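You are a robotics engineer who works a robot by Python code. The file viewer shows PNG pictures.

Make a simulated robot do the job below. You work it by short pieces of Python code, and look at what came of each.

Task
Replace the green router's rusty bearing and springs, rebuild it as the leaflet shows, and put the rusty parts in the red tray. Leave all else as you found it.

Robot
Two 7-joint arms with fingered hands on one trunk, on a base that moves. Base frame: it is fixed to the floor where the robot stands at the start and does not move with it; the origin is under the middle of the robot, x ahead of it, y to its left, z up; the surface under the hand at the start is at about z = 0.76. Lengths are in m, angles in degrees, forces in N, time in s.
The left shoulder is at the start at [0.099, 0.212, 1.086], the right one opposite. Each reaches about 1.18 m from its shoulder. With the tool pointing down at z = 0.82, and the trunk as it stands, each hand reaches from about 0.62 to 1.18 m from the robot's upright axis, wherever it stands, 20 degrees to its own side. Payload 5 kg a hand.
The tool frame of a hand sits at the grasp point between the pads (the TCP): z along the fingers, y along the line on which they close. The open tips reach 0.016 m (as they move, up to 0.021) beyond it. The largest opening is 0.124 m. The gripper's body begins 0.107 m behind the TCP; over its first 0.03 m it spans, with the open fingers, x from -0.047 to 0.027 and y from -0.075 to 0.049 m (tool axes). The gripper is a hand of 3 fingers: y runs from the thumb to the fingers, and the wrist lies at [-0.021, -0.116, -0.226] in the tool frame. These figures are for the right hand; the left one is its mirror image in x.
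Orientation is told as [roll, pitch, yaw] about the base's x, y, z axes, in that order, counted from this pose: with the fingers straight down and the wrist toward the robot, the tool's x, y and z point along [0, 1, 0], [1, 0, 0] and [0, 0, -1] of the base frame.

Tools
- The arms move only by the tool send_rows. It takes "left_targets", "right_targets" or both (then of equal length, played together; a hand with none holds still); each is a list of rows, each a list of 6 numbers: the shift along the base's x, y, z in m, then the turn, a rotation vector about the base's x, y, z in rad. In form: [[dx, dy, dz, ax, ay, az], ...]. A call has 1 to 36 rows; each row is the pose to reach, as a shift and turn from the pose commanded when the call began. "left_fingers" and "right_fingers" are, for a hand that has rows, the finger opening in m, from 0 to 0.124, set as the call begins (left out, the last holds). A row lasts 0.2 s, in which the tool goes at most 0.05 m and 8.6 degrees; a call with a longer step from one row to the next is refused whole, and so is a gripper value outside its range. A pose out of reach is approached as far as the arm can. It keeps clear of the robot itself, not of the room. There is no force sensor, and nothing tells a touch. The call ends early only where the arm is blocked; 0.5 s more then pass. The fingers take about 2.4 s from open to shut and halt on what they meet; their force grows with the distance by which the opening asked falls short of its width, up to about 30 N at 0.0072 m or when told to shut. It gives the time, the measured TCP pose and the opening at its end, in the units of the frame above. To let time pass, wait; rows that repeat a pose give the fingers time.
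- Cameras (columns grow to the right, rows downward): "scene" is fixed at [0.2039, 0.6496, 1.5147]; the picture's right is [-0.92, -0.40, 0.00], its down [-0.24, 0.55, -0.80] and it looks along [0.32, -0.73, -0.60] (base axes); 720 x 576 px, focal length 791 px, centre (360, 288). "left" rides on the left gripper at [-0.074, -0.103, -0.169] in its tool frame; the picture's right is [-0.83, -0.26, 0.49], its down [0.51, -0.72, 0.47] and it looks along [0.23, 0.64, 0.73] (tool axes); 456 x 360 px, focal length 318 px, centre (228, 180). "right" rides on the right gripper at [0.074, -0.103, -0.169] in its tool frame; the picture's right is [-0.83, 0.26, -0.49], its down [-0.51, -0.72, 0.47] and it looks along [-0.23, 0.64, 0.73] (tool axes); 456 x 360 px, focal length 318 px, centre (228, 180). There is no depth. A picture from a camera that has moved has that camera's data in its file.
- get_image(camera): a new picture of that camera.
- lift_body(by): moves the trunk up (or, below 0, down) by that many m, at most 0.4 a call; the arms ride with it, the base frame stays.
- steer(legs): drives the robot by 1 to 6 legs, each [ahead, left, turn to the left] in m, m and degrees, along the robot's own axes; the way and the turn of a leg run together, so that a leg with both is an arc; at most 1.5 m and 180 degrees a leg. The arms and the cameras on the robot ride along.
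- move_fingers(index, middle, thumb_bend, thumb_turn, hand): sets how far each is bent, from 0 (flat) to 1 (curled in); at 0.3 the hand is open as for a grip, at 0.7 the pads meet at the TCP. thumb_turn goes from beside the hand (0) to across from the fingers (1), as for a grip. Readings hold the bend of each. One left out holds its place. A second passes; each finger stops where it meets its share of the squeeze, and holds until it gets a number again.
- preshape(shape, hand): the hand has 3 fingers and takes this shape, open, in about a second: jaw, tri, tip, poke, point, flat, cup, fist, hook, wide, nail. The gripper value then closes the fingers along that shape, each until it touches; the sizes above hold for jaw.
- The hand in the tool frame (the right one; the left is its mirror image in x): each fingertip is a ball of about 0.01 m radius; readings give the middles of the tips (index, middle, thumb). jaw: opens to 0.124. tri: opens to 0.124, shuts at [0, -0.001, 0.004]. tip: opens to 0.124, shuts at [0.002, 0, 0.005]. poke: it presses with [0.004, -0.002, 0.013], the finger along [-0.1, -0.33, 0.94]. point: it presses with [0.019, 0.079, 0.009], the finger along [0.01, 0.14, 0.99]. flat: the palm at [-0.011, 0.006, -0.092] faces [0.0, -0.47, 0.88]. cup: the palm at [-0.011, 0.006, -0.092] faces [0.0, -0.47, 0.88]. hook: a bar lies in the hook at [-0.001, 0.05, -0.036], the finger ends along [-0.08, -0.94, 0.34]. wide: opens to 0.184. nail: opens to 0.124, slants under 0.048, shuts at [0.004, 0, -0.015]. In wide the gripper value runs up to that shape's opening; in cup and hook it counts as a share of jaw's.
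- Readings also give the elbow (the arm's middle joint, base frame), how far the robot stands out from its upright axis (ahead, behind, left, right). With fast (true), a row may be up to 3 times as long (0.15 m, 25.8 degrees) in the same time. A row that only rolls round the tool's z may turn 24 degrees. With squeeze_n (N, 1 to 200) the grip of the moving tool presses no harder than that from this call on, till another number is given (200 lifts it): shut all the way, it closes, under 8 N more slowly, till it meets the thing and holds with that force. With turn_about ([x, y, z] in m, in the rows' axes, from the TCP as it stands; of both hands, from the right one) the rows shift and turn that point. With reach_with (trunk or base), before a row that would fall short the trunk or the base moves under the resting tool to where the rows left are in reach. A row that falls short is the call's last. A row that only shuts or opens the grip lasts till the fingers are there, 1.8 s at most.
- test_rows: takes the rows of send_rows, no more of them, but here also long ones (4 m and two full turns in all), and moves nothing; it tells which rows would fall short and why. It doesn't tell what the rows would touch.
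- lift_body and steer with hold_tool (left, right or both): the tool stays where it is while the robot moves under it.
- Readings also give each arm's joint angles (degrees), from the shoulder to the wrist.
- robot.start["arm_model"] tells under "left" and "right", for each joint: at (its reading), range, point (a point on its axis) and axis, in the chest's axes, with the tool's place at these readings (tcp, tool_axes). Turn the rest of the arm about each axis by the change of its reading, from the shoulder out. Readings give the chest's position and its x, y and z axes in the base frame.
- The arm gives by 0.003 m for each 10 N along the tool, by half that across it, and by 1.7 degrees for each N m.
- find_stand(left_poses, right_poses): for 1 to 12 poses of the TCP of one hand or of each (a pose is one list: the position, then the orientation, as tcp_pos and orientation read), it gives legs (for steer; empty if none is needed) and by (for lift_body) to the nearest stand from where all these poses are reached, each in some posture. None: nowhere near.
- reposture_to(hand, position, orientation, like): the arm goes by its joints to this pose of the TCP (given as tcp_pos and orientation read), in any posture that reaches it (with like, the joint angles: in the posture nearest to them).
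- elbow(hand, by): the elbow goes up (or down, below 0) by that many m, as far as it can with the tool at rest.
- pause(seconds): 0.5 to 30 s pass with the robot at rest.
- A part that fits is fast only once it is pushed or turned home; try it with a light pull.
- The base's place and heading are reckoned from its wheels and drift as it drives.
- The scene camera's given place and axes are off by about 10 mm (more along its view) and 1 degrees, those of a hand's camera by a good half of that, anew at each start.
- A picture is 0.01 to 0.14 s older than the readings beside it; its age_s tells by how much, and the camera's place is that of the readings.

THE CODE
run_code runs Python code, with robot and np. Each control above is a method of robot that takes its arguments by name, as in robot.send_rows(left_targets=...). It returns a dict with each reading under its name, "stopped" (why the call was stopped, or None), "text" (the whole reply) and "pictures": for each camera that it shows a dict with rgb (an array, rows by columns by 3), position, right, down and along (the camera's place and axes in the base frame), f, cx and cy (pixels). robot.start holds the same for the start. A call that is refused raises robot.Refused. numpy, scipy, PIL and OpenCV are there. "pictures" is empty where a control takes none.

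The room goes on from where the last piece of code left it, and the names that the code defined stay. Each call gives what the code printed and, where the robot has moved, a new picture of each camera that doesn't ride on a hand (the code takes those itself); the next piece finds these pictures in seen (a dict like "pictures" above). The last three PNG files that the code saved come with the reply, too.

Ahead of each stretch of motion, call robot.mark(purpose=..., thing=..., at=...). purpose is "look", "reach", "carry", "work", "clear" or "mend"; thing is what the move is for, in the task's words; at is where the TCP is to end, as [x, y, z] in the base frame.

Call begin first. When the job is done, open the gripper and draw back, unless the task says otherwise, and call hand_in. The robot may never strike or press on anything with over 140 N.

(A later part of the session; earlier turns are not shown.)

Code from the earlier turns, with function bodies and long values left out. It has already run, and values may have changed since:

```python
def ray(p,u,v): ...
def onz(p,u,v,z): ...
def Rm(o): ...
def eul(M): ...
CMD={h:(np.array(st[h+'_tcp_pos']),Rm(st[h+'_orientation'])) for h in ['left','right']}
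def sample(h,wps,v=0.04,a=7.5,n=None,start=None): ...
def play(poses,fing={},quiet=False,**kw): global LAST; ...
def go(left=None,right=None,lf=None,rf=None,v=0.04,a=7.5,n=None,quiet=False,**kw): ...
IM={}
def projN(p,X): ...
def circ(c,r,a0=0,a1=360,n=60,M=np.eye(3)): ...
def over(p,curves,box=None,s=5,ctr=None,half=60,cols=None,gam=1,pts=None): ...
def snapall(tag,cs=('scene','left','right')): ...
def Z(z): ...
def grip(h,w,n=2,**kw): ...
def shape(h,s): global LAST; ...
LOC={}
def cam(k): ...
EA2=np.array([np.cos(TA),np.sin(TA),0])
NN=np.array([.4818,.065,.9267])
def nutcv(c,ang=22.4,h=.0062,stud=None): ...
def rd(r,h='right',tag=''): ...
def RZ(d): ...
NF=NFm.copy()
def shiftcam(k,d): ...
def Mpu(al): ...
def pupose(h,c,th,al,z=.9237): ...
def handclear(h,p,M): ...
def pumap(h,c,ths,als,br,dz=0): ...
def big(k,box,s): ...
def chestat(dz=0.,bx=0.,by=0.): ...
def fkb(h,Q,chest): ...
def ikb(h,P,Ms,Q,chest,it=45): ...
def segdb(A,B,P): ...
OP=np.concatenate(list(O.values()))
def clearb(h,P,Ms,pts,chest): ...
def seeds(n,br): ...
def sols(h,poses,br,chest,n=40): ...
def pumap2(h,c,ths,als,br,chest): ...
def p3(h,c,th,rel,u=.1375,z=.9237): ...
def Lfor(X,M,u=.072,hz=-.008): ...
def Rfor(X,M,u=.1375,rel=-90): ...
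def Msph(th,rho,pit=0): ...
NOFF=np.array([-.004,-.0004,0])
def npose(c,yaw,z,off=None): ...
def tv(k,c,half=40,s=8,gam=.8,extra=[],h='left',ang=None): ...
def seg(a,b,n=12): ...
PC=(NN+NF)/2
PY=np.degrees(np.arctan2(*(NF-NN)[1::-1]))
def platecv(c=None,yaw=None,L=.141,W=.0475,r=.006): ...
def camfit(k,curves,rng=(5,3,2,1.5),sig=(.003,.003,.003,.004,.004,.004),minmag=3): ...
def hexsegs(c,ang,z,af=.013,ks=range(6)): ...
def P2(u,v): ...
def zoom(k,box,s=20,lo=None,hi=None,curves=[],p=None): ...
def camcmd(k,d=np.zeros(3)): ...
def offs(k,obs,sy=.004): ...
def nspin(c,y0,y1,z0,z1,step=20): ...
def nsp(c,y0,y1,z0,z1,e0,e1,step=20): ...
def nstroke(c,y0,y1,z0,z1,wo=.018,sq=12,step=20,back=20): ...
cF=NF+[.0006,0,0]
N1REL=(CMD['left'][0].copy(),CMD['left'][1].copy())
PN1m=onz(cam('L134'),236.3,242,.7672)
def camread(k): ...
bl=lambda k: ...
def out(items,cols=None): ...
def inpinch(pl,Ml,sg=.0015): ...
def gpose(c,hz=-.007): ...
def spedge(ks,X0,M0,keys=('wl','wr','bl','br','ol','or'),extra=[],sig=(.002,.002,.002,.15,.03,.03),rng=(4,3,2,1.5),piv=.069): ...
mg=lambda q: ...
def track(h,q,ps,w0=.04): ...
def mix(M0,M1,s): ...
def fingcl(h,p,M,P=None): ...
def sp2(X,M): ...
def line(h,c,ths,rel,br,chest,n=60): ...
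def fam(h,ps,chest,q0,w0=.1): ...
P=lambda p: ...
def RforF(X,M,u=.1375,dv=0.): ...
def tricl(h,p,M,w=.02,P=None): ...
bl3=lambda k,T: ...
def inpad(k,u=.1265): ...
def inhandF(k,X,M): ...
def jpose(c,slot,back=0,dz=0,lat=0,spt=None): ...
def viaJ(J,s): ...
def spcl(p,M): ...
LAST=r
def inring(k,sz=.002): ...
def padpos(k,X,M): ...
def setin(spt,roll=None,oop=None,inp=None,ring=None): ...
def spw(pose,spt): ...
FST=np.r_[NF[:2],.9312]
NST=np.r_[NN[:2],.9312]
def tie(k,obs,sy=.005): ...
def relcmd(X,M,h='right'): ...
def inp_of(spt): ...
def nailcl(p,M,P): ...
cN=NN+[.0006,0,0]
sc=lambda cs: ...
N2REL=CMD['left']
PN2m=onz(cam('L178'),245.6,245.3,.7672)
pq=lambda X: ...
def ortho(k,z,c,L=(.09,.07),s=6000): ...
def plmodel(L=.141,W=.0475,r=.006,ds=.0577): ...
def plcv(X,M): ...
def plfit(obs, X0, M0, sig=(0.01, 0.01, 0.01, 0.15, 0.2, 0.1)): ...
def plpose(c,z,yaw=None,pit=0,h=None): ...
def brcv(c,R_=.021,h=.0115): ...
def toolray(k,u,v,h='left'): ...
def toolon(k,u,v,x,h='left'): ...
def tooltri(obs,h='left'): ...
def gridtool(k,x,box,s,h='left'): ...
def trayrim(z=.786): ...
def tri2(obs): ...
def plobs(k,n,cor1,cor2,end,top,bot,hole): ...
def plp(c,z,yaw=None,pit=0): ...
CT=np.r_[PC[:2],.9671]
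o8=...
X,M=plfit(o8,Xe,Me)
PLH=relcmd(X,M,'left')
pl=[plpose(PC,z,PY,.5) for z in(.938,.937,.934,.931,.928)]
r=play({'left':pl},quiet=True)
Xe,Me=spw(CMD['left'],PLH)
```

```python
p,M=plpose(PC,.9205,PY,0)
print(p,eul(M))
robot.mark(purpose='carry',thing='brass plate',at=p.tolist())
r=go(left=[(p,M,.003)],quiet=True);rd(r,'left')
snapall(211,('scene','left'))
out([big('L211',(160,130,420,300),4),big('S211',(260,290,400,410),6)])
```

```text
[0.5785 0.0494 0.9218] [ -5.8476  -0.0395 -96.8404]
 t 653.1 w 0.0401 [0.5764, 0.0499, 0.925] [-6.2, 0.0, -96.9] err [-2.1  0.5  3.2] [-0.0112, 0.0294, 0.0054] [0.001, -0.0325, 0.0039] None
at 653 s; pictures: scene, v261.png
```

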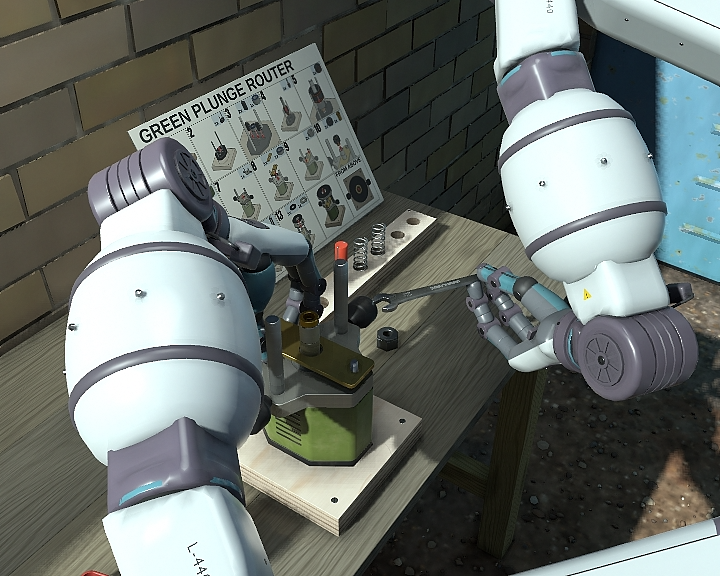

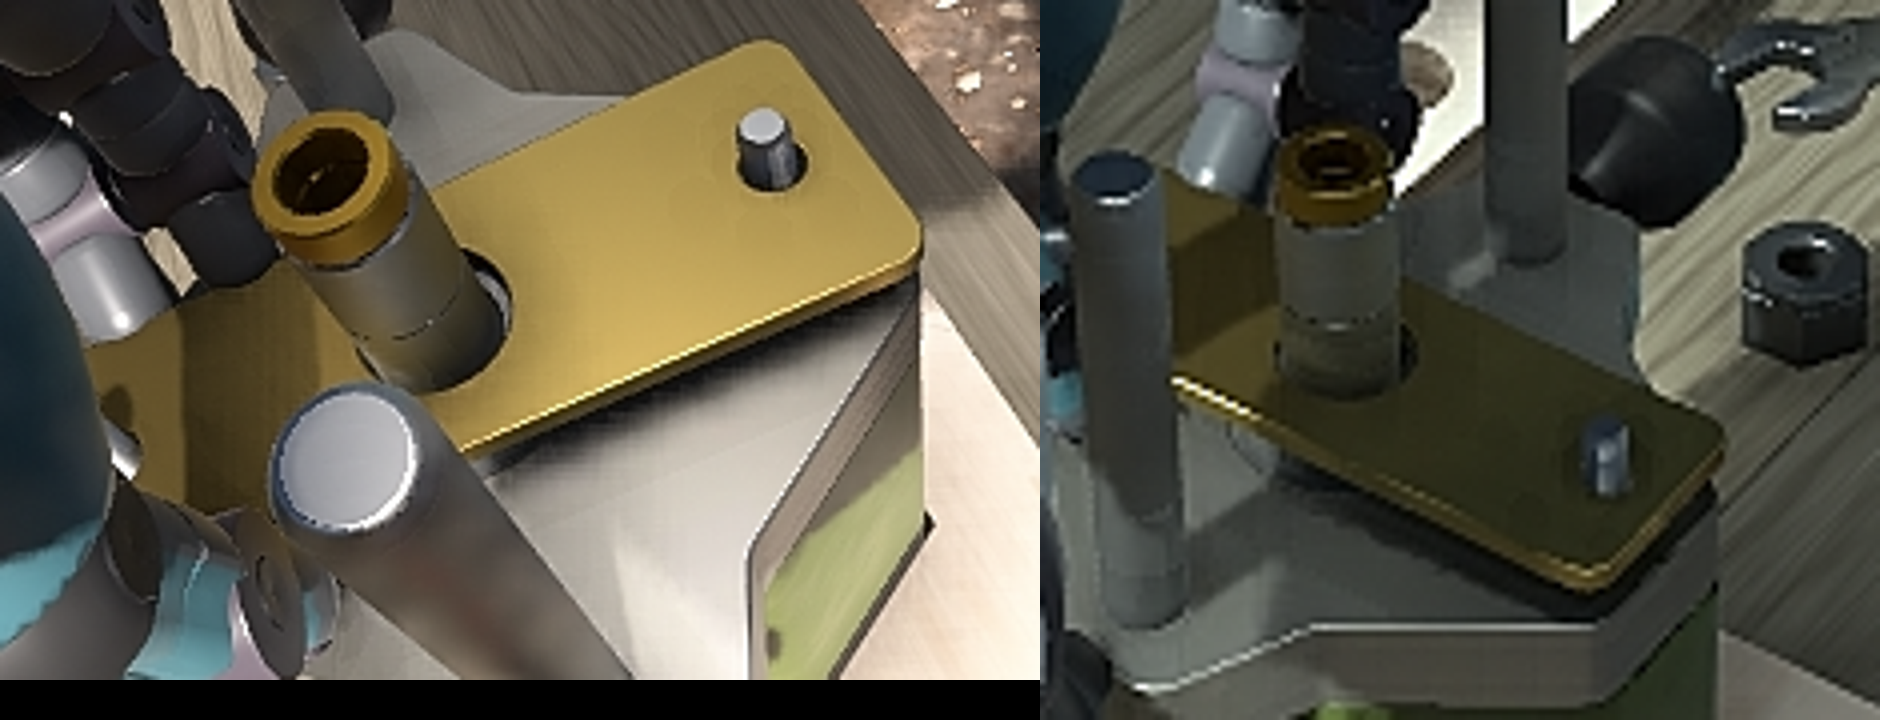

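```python
print(N1REL[0],eul(N1REL[1]),N2REL[0],eul(N2REL[1]),NOFF,PN1m,PN2m)
p,M=CMD['left']
for w in (.04,.05,.056):
    print(w,[round(tricl('left',p+d,M,w),4) for d in (Z(0),Z(.02)+EA2*.005,Z(.04)+EA2*.02,Z(.06)+EA2*.05,Z(.07)+EA2*.09)])
print(OP.shape,OP.min(0),OP.max(0))
print(cN,cF,NN,NF,NST,FST)
```

```text
[0.7179 0.2122 0.7575] [  0.   0. -62.] [0.6539 0.2238 0.7575] [  0.   0. -62.] [-0.004  -0.0004  0.    ] [0.7132 0.2123 0.7672] [0.6471 0.2201 0.7672]
0.04 [np.float64(-0.0007), np.float64(0.0063), np.float64(0.0251), np.float64(0.0481), np.float64(0.0719)]
0.05 [np.float64(-0.0008), np.float64(0.0051), np.float64(0.0246), np.float64(0.0478), np.float64(0.0731)]
0.056 [np.float64(-0.0002), np.float64(0.0051), np.float64(0.0246), np.float64(0.0479), np.float64(0.074)]
(459, 3) [ 0.4639 -0.5445  0.763 ] [0.9124 0.1789 1.0248]
[0.4824 0.065  0.9267] [0.5964 0.0474 0.9266] [0.4818 0.065  0.9267] [0.5958 0.0474 0.9266] [0.4818 0.065  0.9312] [0.5958 0.0474 0.9312]
at 653 s; pictures: none, as the robot has not moved
```

```python
p,M=CMD['left']
robot.mark(purpose='clear',thing='brass plate',at=(p+Z(.06)+EA2*.05).tolist())
r=grip('left',.054,n=3)
r=go(left=[(p+Z(.02)+EA2*.005,M,.015),(p+Z(.045)+EA2*.025,M,.025)],quiet=True);rd(r,'left')
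snapall(212,('scene','left'))
X0=np.r_[PC[:2],.9207];M0=RZ(PY)
out([over(cam('L212'),[],box=(140,130,456,360),s=3),zoom('S212',(250,290,400,410),7,curves=sc(plcv(X0,M0)))])
```

```text
left t 654.7 w 0.0541 tips [[-0.0118, 0.0376, 0.0049], [0.0113, 0.0372, 0.0045], [-0.0002, -0.0376, 0.0036]] err [-1.9  0.4  3. ] [-5.8, 0.2, -96.9] None
 t 655.9 w 0.0535 [0.6005, 0.0463, 0.9703] [-5.9, 0.2, -96.9] err [-2.7  0.6  3.5] [-0.0118, 0.0376, 0.0049] [-0.0002, -0.0376, 0.0036] None
at 656 s; pictures: scene, v262.png
```

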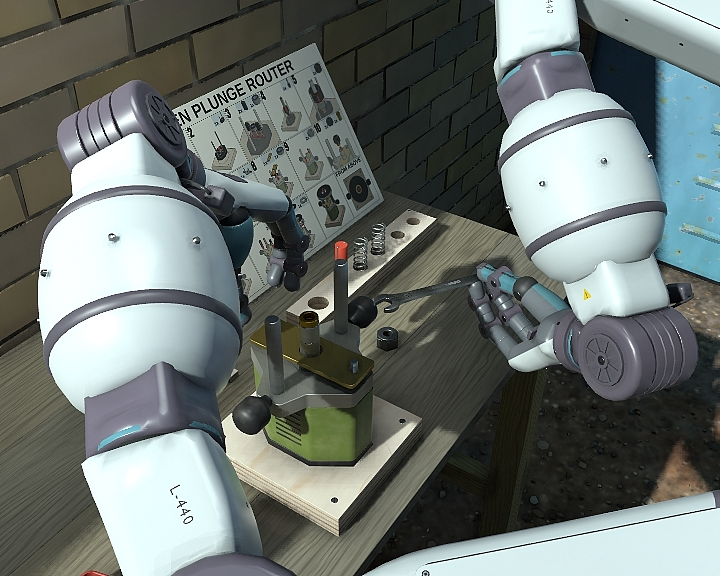

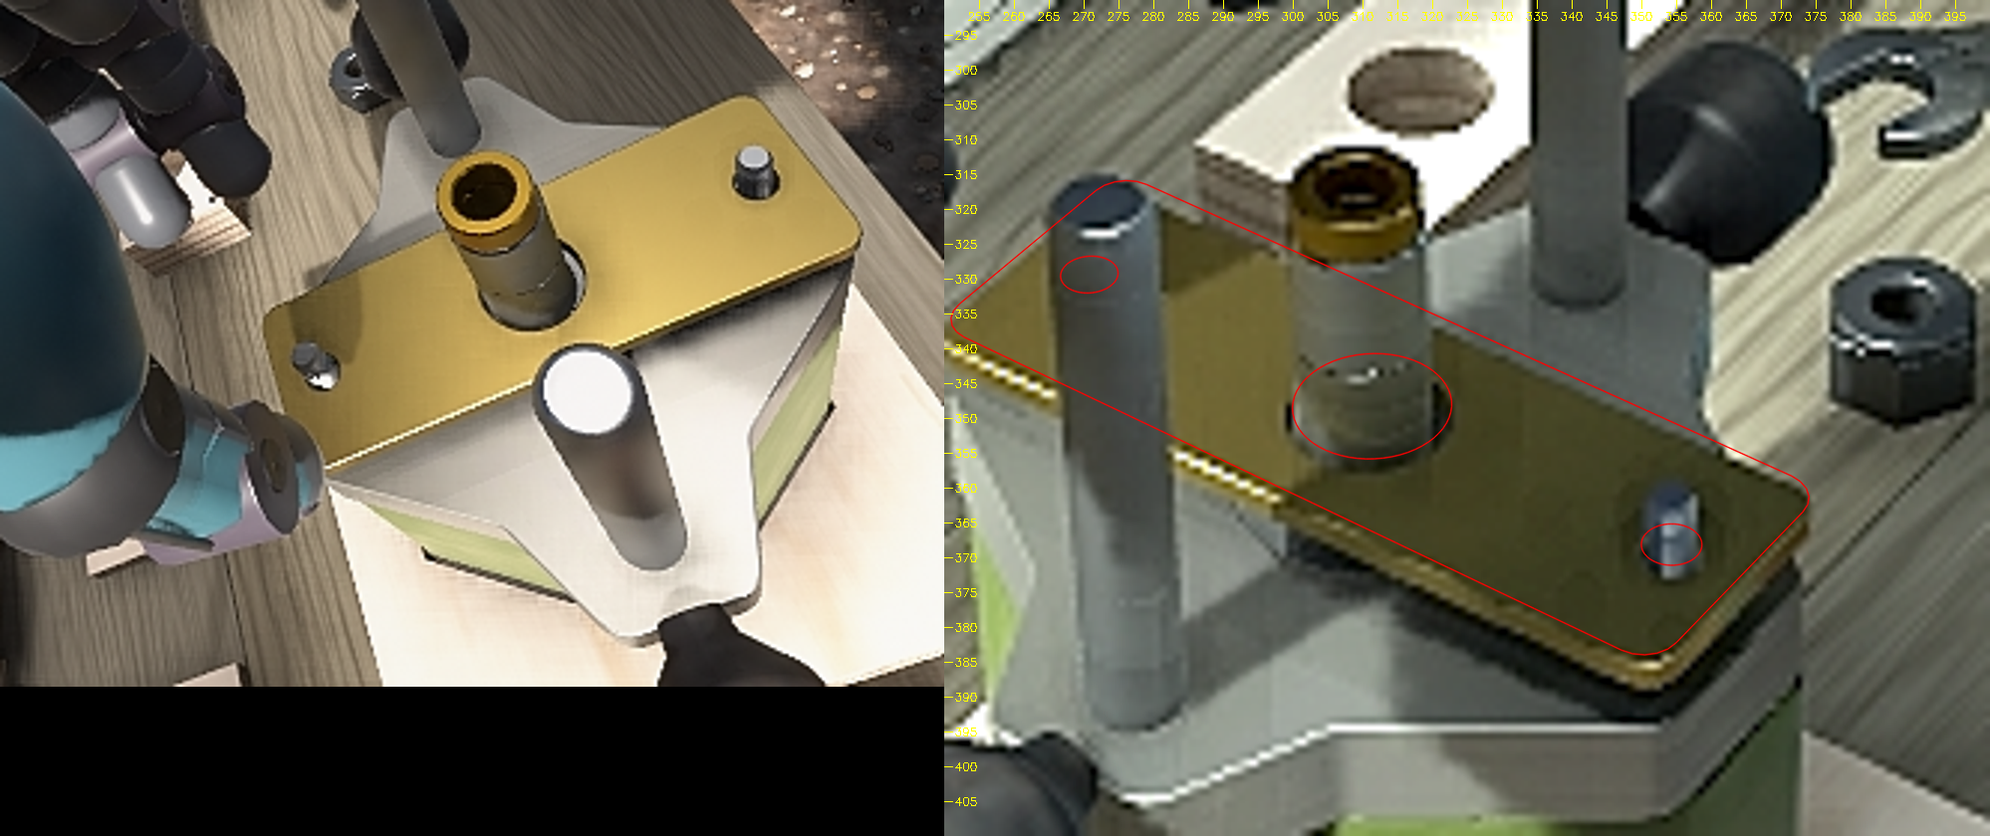

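```python
print([k for k in IM if k[0]=='S'][-70:])
bx=(290,335,385,400)
ks=['S165','S212']
out([zoom(k,bx,10) for k in ks])
```

```text
['S88', 'S93', 'S94', 'S95', 'S96', 'S97', 'S98', 'S99', 'S100', 'S101', 'S102', 'S103', 'S104', 'S105', 'S106', 'S107', 'S108', 'S110', 'S111', 'S112', 'S113', 'S114', 'S115', 'S116', 'S117', 'S118', 'S119', 'S133', 'S134', 'S135', 'S136', 'S147', 'S148', 'S151', 'S152', 'S153', 'S154', 'S155', 'S157', 'S158', 'S159', 'S160', 'S161', 'S162', 'S163', 'S164', 'S165', 'S166', 'S168', 'S175', 'S176', 'S177', 'S178', 'S179', 'S180', 'S181', 'S182', 'S183', 'S184', 'S185', 'S188', 'S194', 'S_0', 'S204', 'S207', 'S208', 'S209', 'S210', 'S211', 'S212']
at 656 s; pictures: v263.png
```

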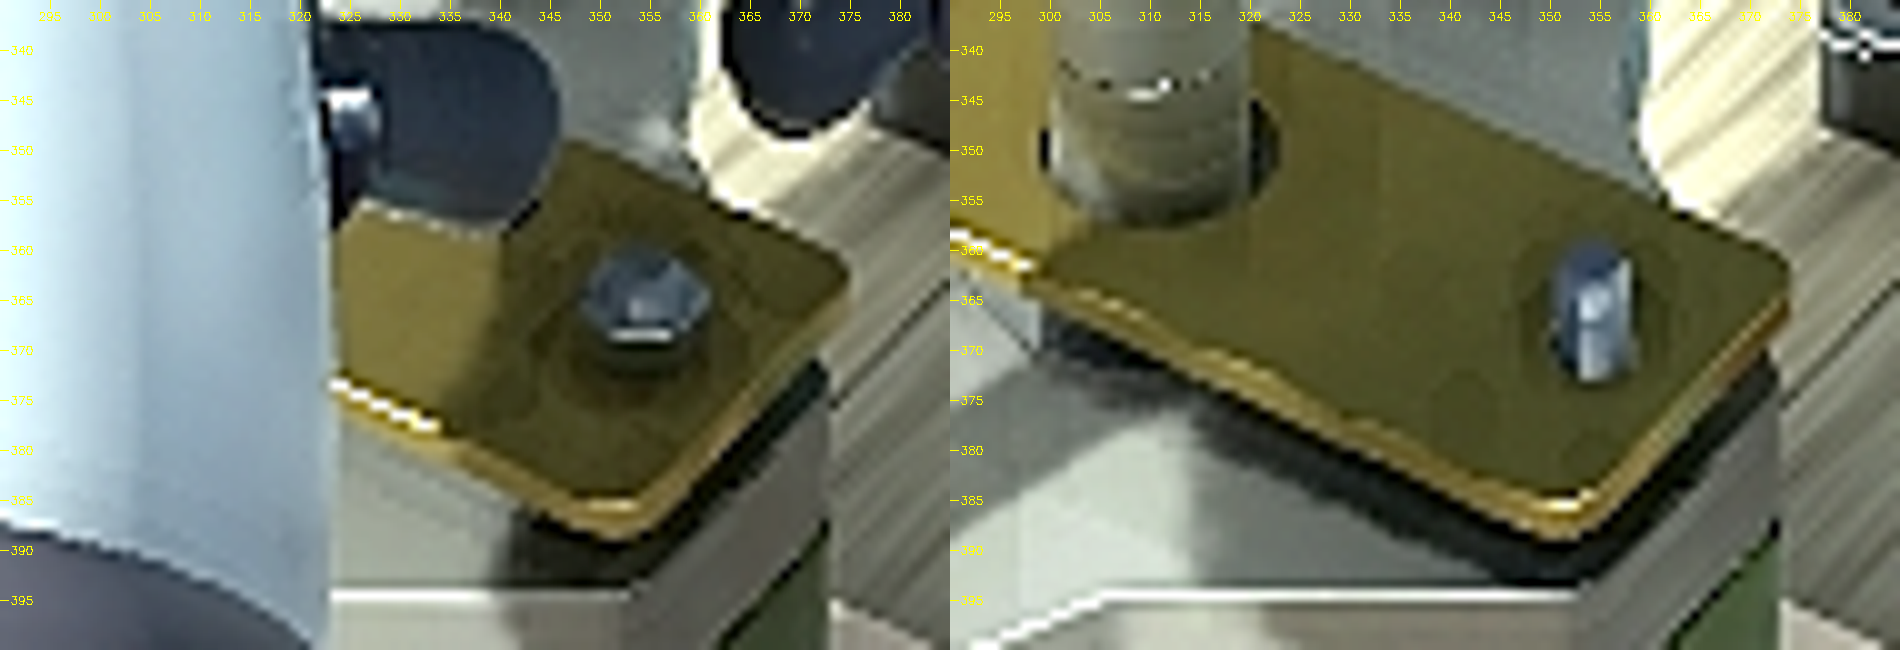

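```python
p,M=CMD['left']
pn,Mn=N2REL
robot.mark(purpose='reach',thing='plate nut',at=pn.tolist())
wps=[(p+EA2*.05+Z(.008),mix(M,Mn,.15)),(np.r_[.665,.15,.94],mix(M,Mn,.7)),(np.r_[pn[:2],.87],Mn)]
ps=sample('left',wps)
print([round(tricl('left',a,b,.054),3) for a,b in ps])
r=play({'left':ps},quiet=True);rd(r,'left')
shape('left','nail')
r=go(left=[(np.r_[pn[:2],.782],Mn,.025)],lf=.024,quiet=True,n=6);rd(r,'left')
snapall(213,('scene','left'))
out([IM['L213']['rgb'],over(cam('L213'),nutcv(PN2m,-62),ctr=PN2m,half=50,s=9)])
```

```text
[np.float64(0.037), np.float64(0.049), np.float64(0.04), np.float64(0.043), np.float64(0.055), np.float64(0.065), np.float64(0.075), np.float64(0.081)]
 t 658.0 w 0.0535 [0.6518, 0.2239, 0.8733] [0.0, -0.1, -62.2] err [-2.1  0.1  3.3] [-0.0118, 0.0376, 0.0049] [-0.0002, -0.0376, 0.0036] None 
left nail 0.1167 [[-0.0017, 0.0696, 0.0033], [0.0131, -0.004, -0.0534], [0.0002, -0.0727, 0.002]]
 t 660.8 w 0.0327 [0.6519, 0.2232, 0.7854] [-0.1, -0.1, -62.3] err [-2.  -0.6  3.4] [-0.0051, 0.0226, -0.0136] [-0.0031, -0.0271, -0.0157] None
at 661 s; pictures: scene, v264.png
```

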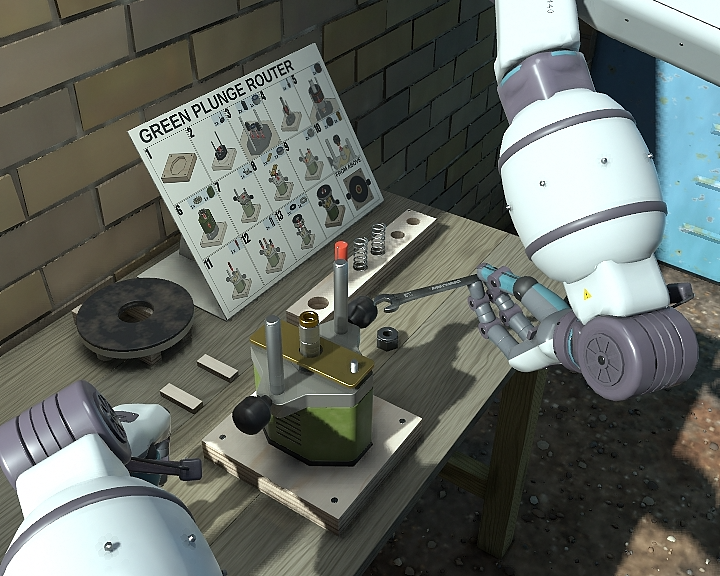

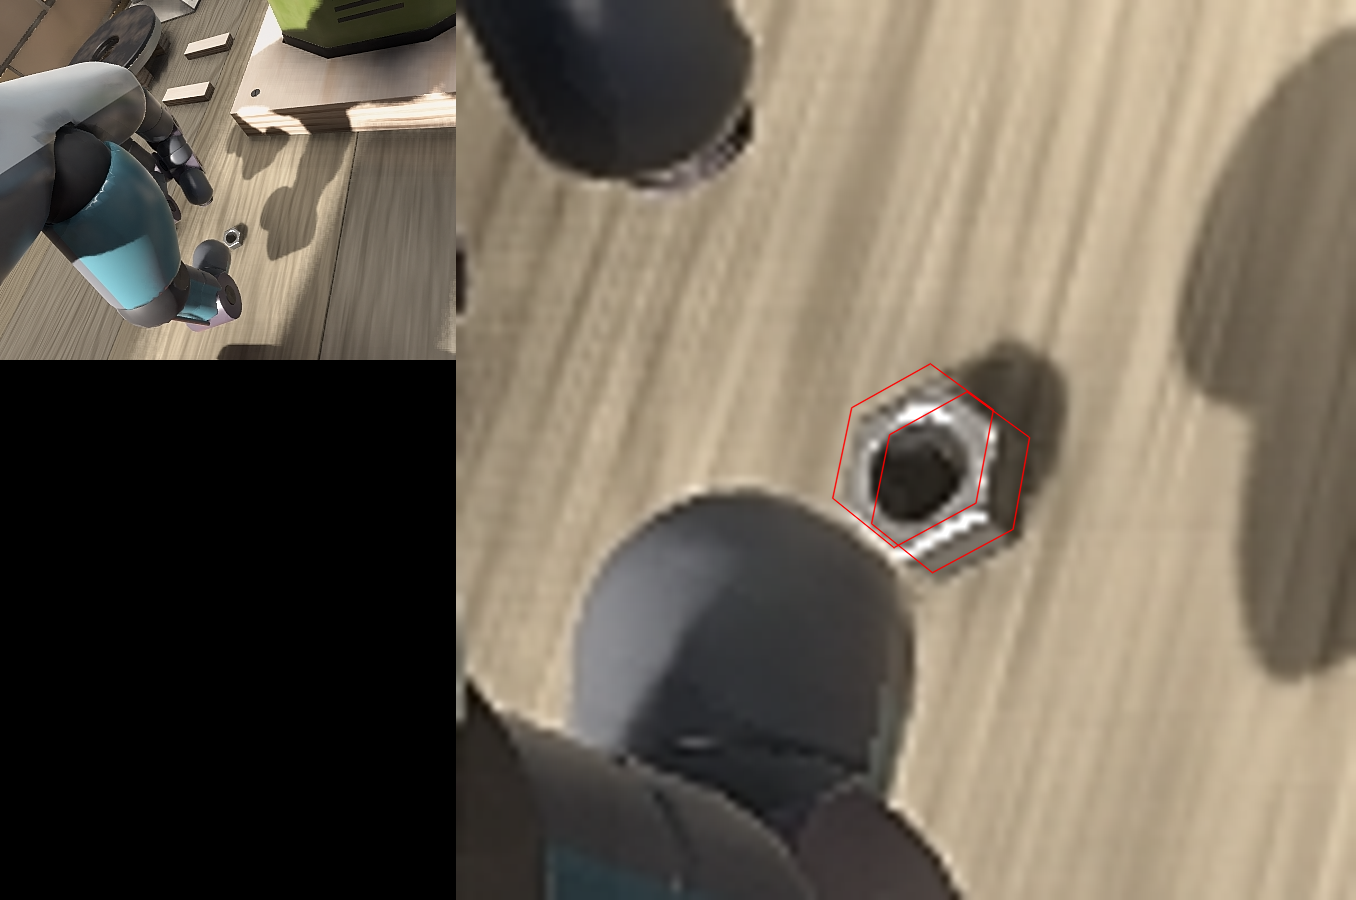

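```python
c=cam('L213');u,v=projN(c,PN2m);bx=(int(u-50),int(v-50))
uv=(bx[0]+(915-456)/9,bx[1]+468/9);print(uv,u,v)
X=onz(c,*uv,.7672);print(X)
pr=np.array(LAST['left_tcp_pos']);Mr=Rm(LAST['left_orientation'])
print('tool',Mr.T@(X-pr))
print(LAST['left_fingertips'])
print([ (k,IM[k]['last']['left_gripper_width'],IM[k]['last']['left_tcp_pos'],IM[k]['last']['left_orientation'][2]) for k in IM if k[0]=='L' and 'last' in IM[k] and IM[k]['last'].get('left_shape')=='nail' and IM[k]['last']['left_gripper_width']<.012])
```

```text
(231.0, 237.0) 230.71955452681814 235.4890356122063
[0.6467 0.2212 0.7672]
tool [-0.0055 -0.0007  0.0182]
[[-0.0051, 0.0226, -0.0136], [0.0135, -0.0049, -0.0562], [-0.0031, -0.0271, -0.0157]]
[('L90', 0.0077, [0.8927, 0.1318, 0.7562], -99.7), ('L91', 0.0056, [0.8929, 0.1339, 0.7574], -99.7), ('L92', 0.0033, [0.8933, 0.1332, 0.7795], -99.7), ('L93', 0.0038, [0.7003, 0.0188, 0.9309], -111.4), ('L94', 0.0038, [0.7012, 0.0186, 0.9309], -111.4), ('L98', 0.0001, [0.6704, 0.0707, 0.9172], -75.4), ('L121', 0.0056, [0.5988, 0.0525, 0.9178], -37.9), ('L122', 0.0036, [0.5983, 0.0503, 0.9213], -37.9), ('L123', 0.006, [0.5979, 0.0504, 0.9219], -38.0), ('L125', 0.0059, [0.5995, 0.0506, 0.9217], -38.0), ('L126', 0.0049, [0.5998, 0.0519, 0.9246], -37.9), ('L127', 0.004, [0.5988, 0.0517, 0.9246], -37.9), ('L128', 0.0044, [0.5993, 0.0514, 0.9237], -37.5), ('L129', 0.0059, [0.5985, 0.0517, 0.9236], -37.8), ('L130', 0.0059, [0.599, 0.0507, 0.9248], -37.8), ('L131', 0.0067, [0.5987, 0.0509, 0.9252], -37.8), ('L132', 0.0068, [0.5984, 0.0501, 0.9279], -37.9), ('L133', 0.0068, [0.7168, 0.2141, 0.7608], -62.0), ('L138', 0.0078, [0.7009, 0.0239, 0.7619], -170.6), ('L139', 0.006, [0.7019, 0.0249, 0.7827], -170.6), ('L140', 0.0043, [0.7012, 0.0251, 0.7976], -170.6), ('L141', 0.0029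, [0.7012, 0.025, 0.7975], -170.6), ('L142', 0.0031, [0.722, 0.0124, 0.7677], -170.0), ('L144', 0.0027, [0.7184, 0.0309, 0.7909], -168.7), ('L145', 0.0006, [0.7183, 0.0311, 0.7909], -168.7), ('L146', 0.0006, [0.7199, 0.0315, 0.7784], -168.7), ('L147', 0.0001, [0.7301, 0.0317, 0.9984], 178.0), ('L166', 0.0055, [0.4858, 0.0666, 0.9216], -54.7), ('L176', 0.0047, [0.4848, 0.0672, 0.9297], -62.0), ('L177', 0.0046, [0.6526, 0.2219, 0.7594], -62.1)]
at 661 s; pictures: none, as the robot has not moved
```

```python
ims=[]
for k in ['L166','L176','L177','L132']:
    l=IM[k]['last'];print(k,l['left_tcp_pos'],l['left_orientation'],l['left_fingertips'],IM[k]['cmd'][0])
    ims.append(zoom(k,(185,190,245,250),15))
out(ims,2)
```

```text
L166 [0.4858, 0.0666, 0.9216] [0.2, 0.0, -54.7] [[-0.0059, 0.0134, -0.014], [0.0124, -0.0042, -0.0699], [-0.0037, -0.0145, -0.0172]] [0.4859 0.067  0.9175]
L176 [0.4848, 0.0672, 0.9297] [0.0, -0.1, -62.0] [[-0.007, 0.0132, -0.0132], [0.0121, -0.0019, -0.0696], [-0.0035, -0.0141, -0.017]] [0.4861 0.0665 0.9258]
L177 [0.6526, 0.2219, 0.7594] [0.0, 0.1, -62.1] [[-0.0066, 0.0119, -0.0139], [0.012, -0.0035, -0.0705], [-0.0056, -0.0151, -0.0166]] [0.6539 0.2238 0.7575]
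L132 [0.5984, 0.0501, 0.9279] [0.1, 0.0, -37.9] [[-0.0056, 0.0132, -0.0143], [0.0123, -0.0029, -0.0706], [-0.0031, -0.0148, -0.0173]] [0.5992 0.0503 0.9286]
at 661 s; pictures: v265.png
```

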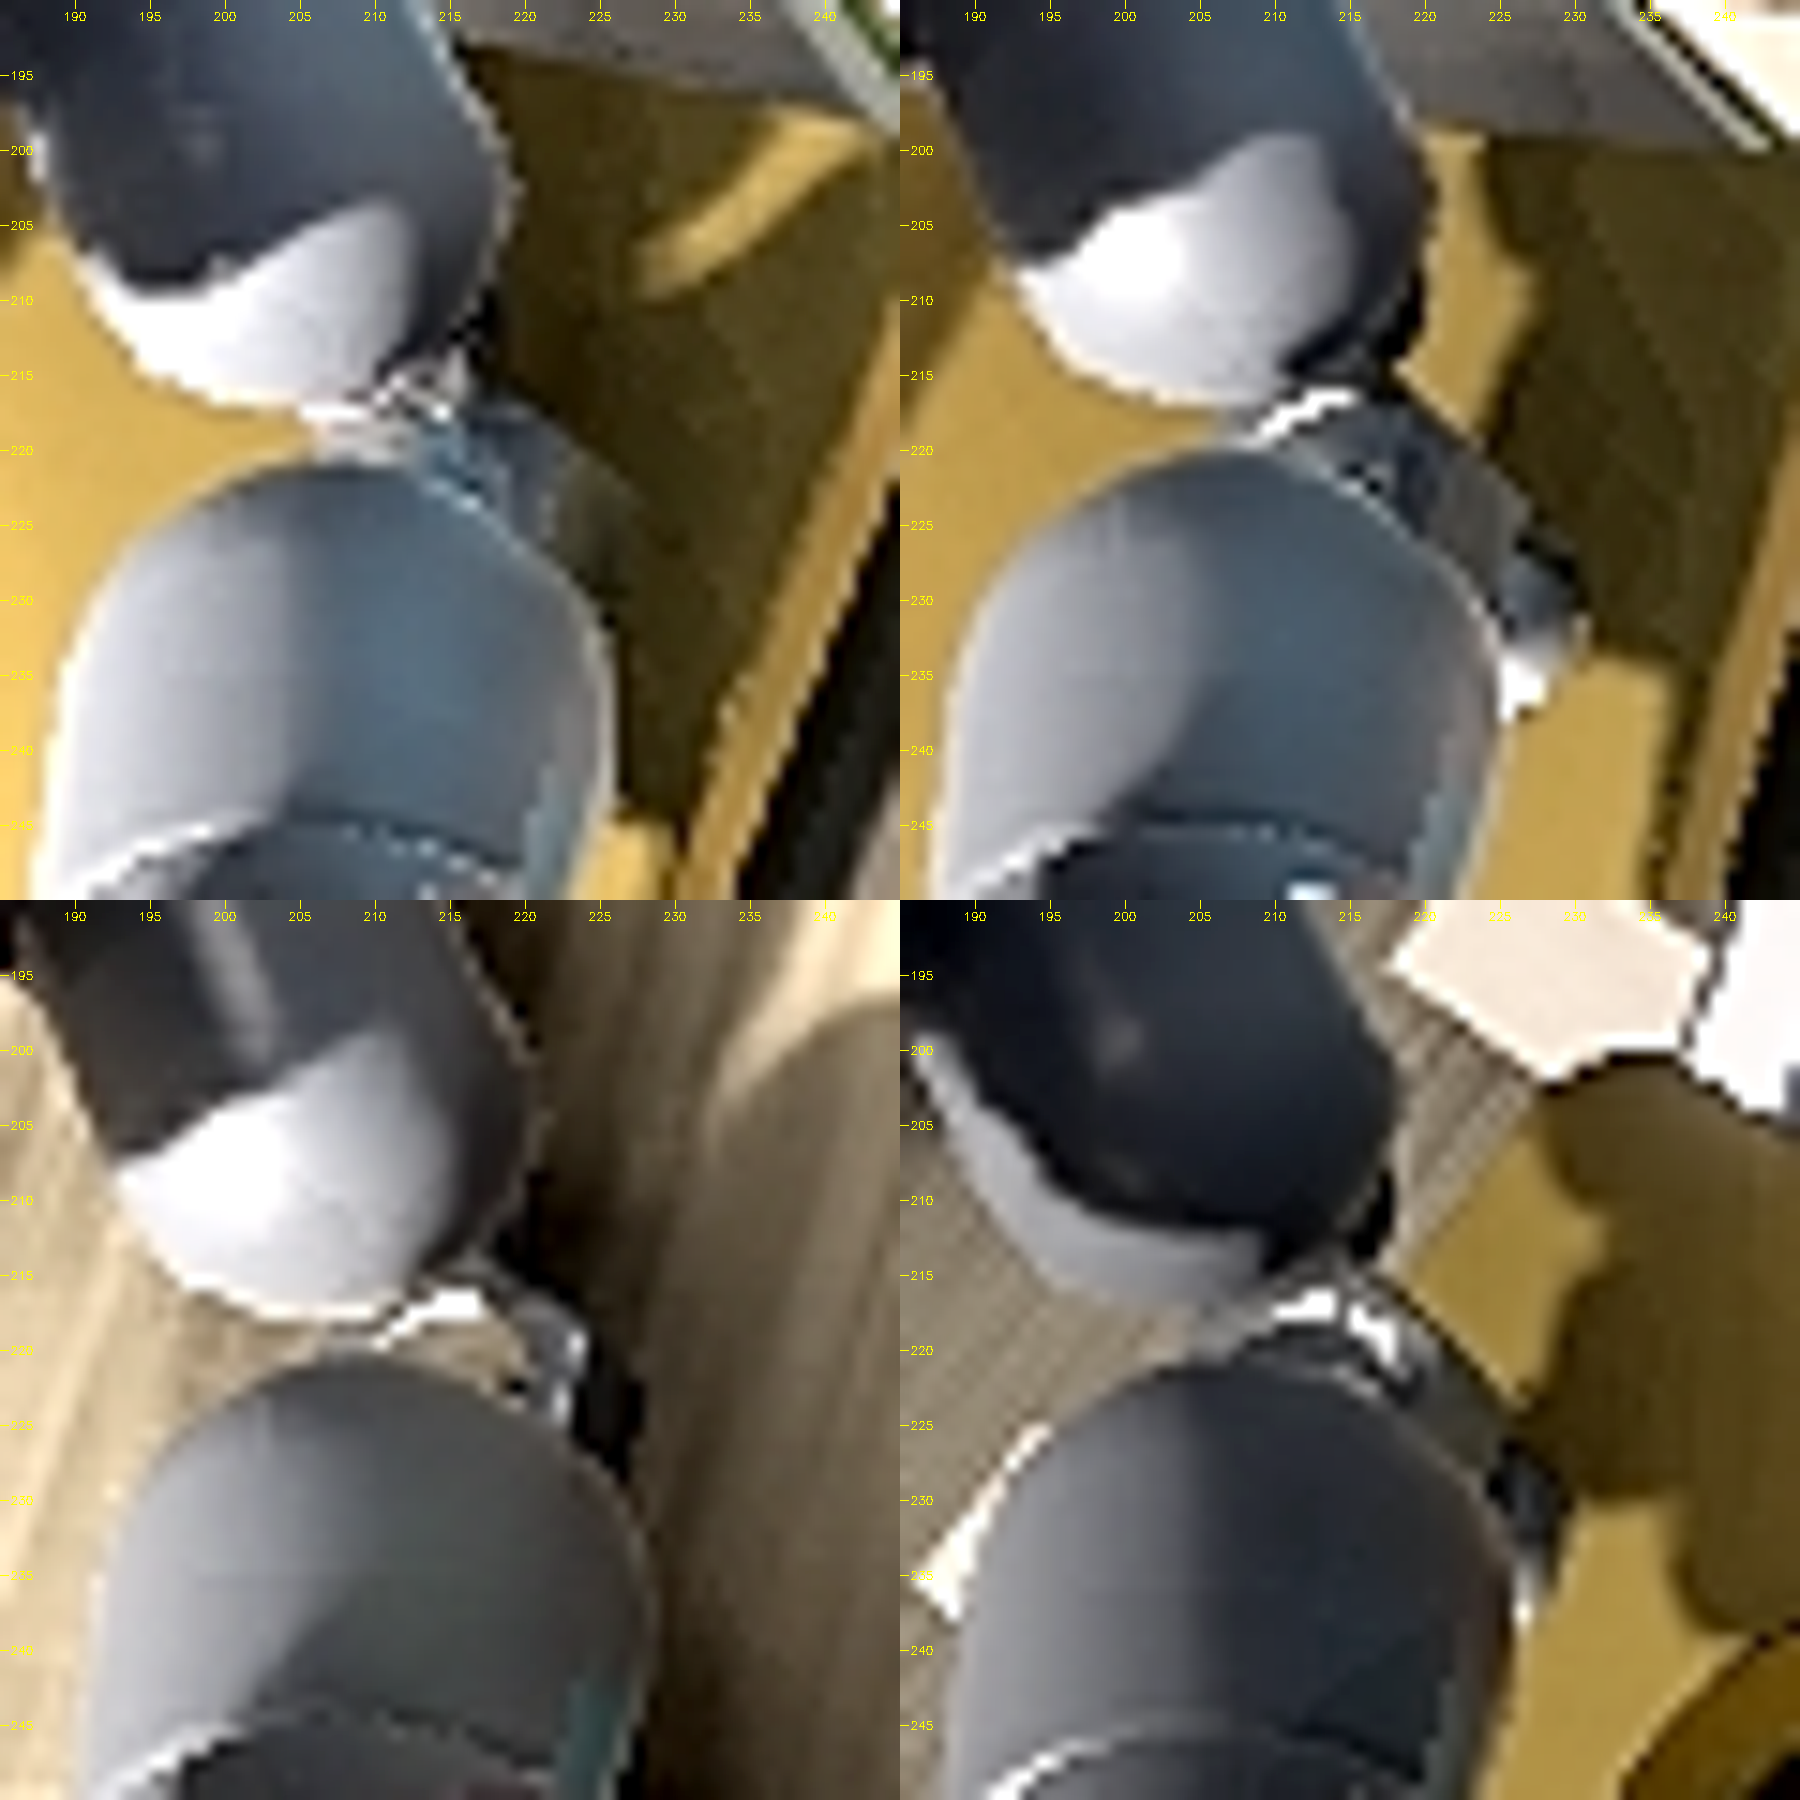

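```python
def intool(k,u,v,zt):
    c=camread(k);l=IM[k]['last'];p=np.array(l['left_tcp_pos']);M=Rm(l['left_orientation'])
    o,d=ray(c,u,v);o=M.T@(o-p);d=M.T@d;return o+d*(zt-o[2])/d[2]
def toolpt(k,x):
    l=IM[k]['last'];return np.array(l['left_tcp_pos'])+Rm(l['left_orientation'])@x
print(intool('L213',231,237,.0182))
for k,u,v in [('L176',215.5,223),('L177',217,223),('L132',213.5,223)]:
    print(k,intool(k,u,v,-.0078))
ims=[]
for k,x in [('L176',[-.005,-.0005,-.0078]),('L177',[-.005,-.0005,-.0078]),('L132',[-.005,-.0005,-.0078]),('L133',[-.005,-.0005,-.0064])]:
    X=toolpt(k,np.array(x));yw=IM[k]['last']['left_orientation'][2]
    ims.append(zoom(k,(195,205,240,245),20,curves=nutcv(X,yw)+[circ(X,.0035)],p=camread(k)))
out(ims,2)
```

```text
[-0.0043  0.0006  0.0182]
L176 [-0.0071 -0.0006 -0.0078]
L177 [-0.0081 -0.0012 -0.0078]
L132 [-0.0057  0.0002 -0.0078]
at 661 s; pictures: v266.png
```

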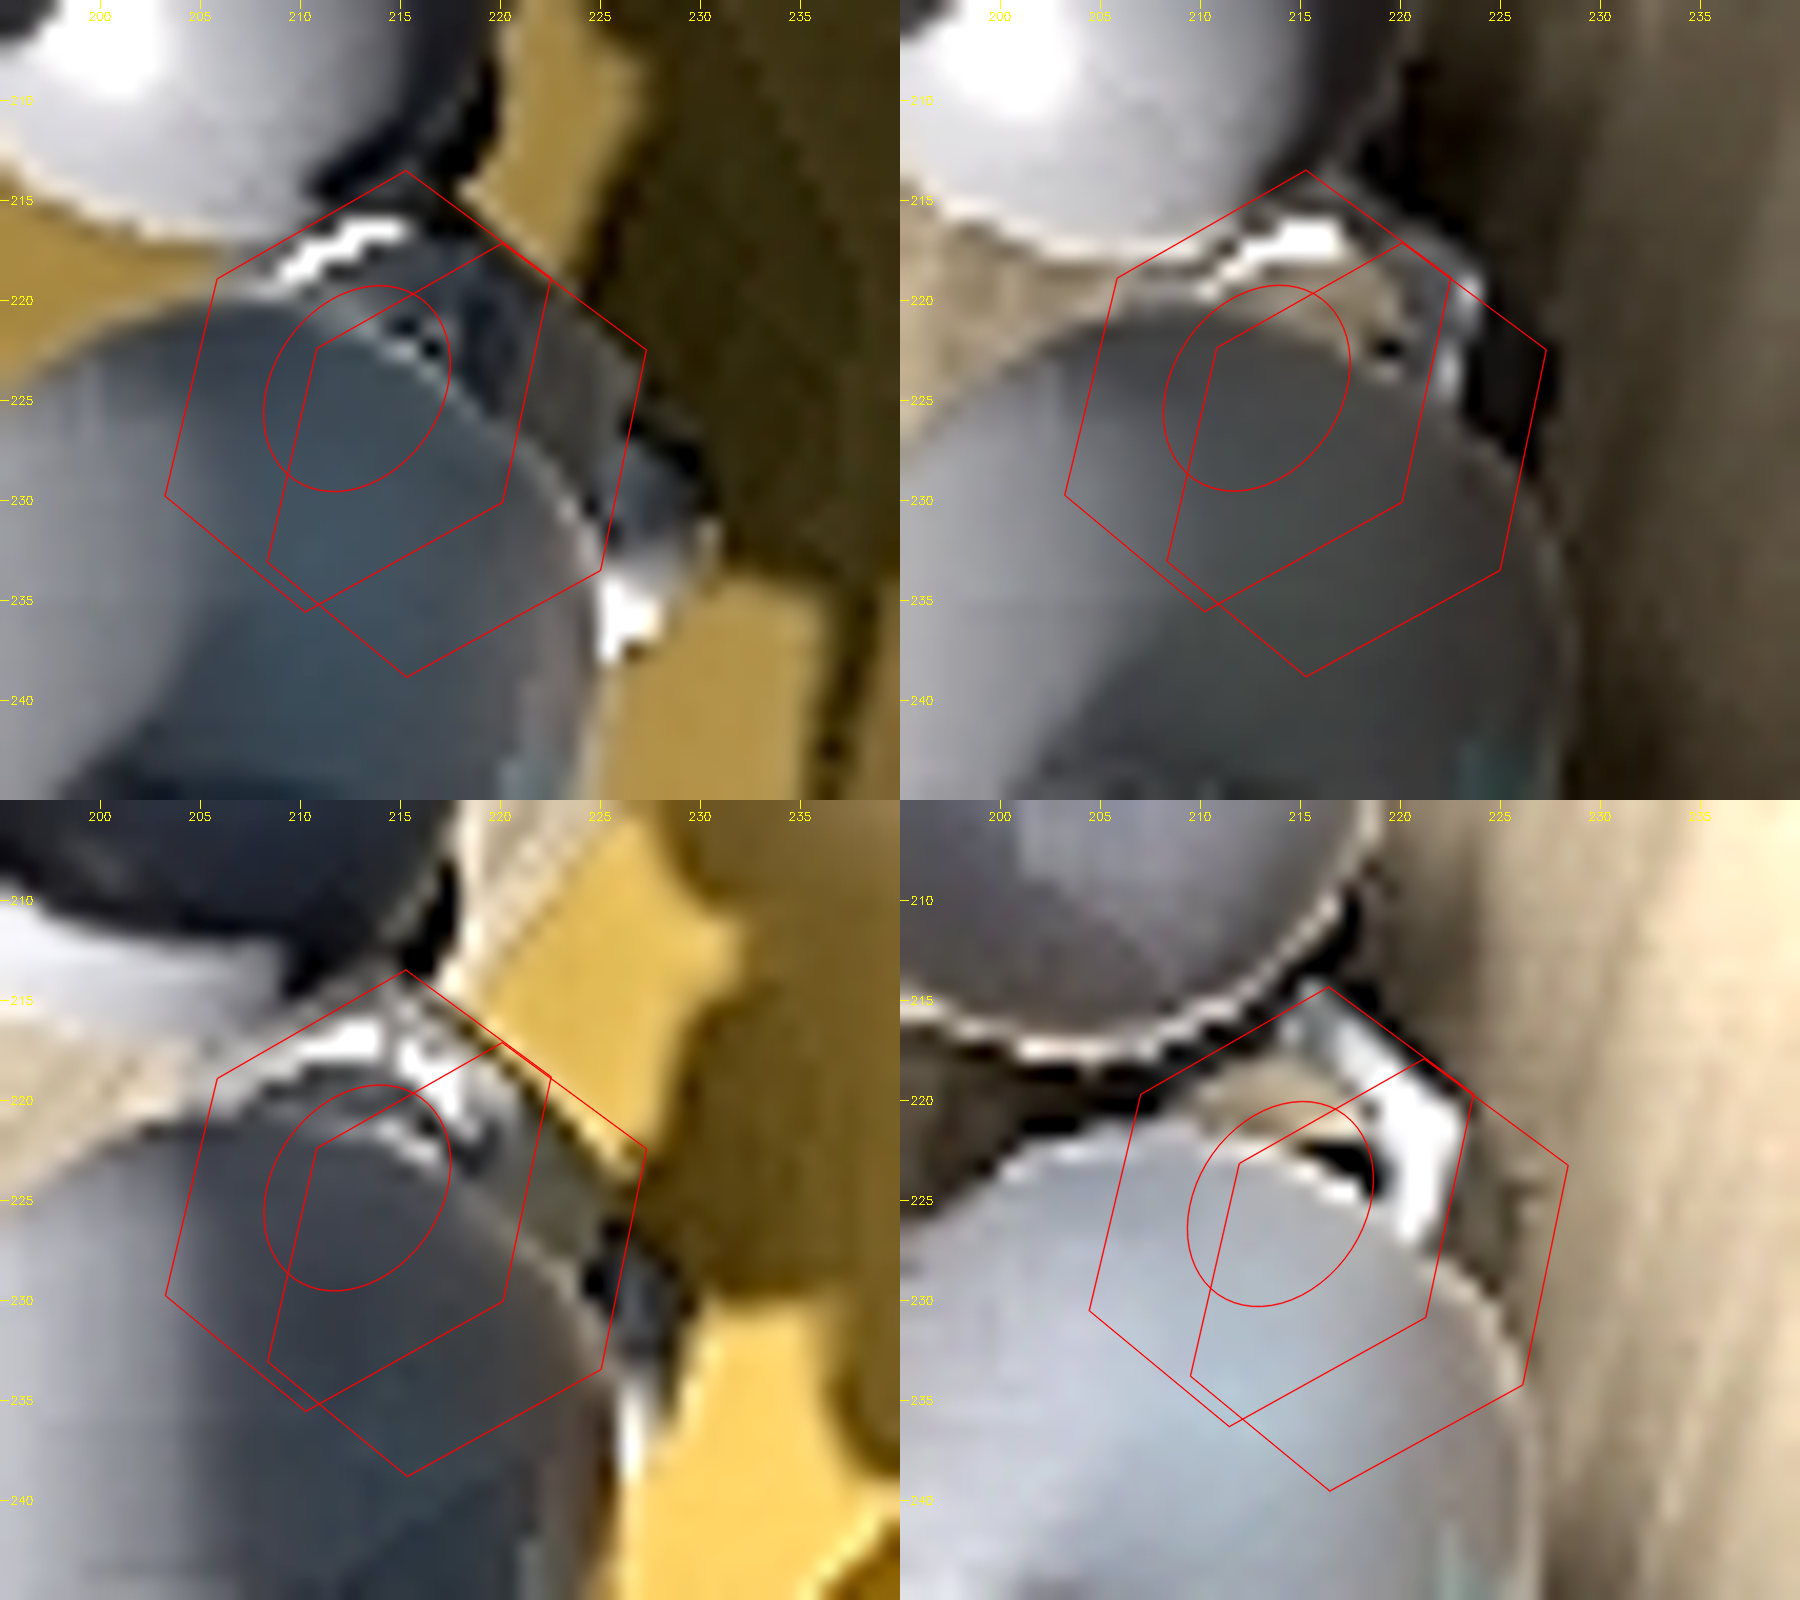

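```python
pn,Mn=N2REL
pg=np.r_[pn[:2],.7552]
r=go(left=[(pg+Z(.006),Mn,.015),(pg,Mn,.004)],quiet=True);rd(r,'left')
snapall(214,('left',))
r=grip('left',0.,n=4,squeeze_n=10)
snapall(215,('left',))
ims=[]
for k in ('L214','L215'):
    l=IM[k]['last'];X=toolpt(k,np.array([-.0045,.0004,l['left_tcp_pos'][2]-.7672]))
    ims.append(zoom(k,(190,195,245,250),16,curves=nutcv(X,-62)+[circ(X,.0035)],p=camread(k)))
out(ims,2)
```

```text
t 662.1 w 0.0232 [0.651, 0.225, 0.7583] [-0.1, 0.0, -61.8] err [-2.9  1.2  3.1] [-0.006, 0.022, -0.0142] [-0.0034, -0.0229, -0.0159] None 
left t 664.2 w 0.004 tips [[-0.0054, 0.0104, -0.0139], [0.0138, -0.0042, -0.0678], [-0.0038, -0.0163, -0.0159]] err [-2.   0.3  3.9] [-0.1, 0.0, -61.8] None
at 664 s; pictures: scene, v267.png
```

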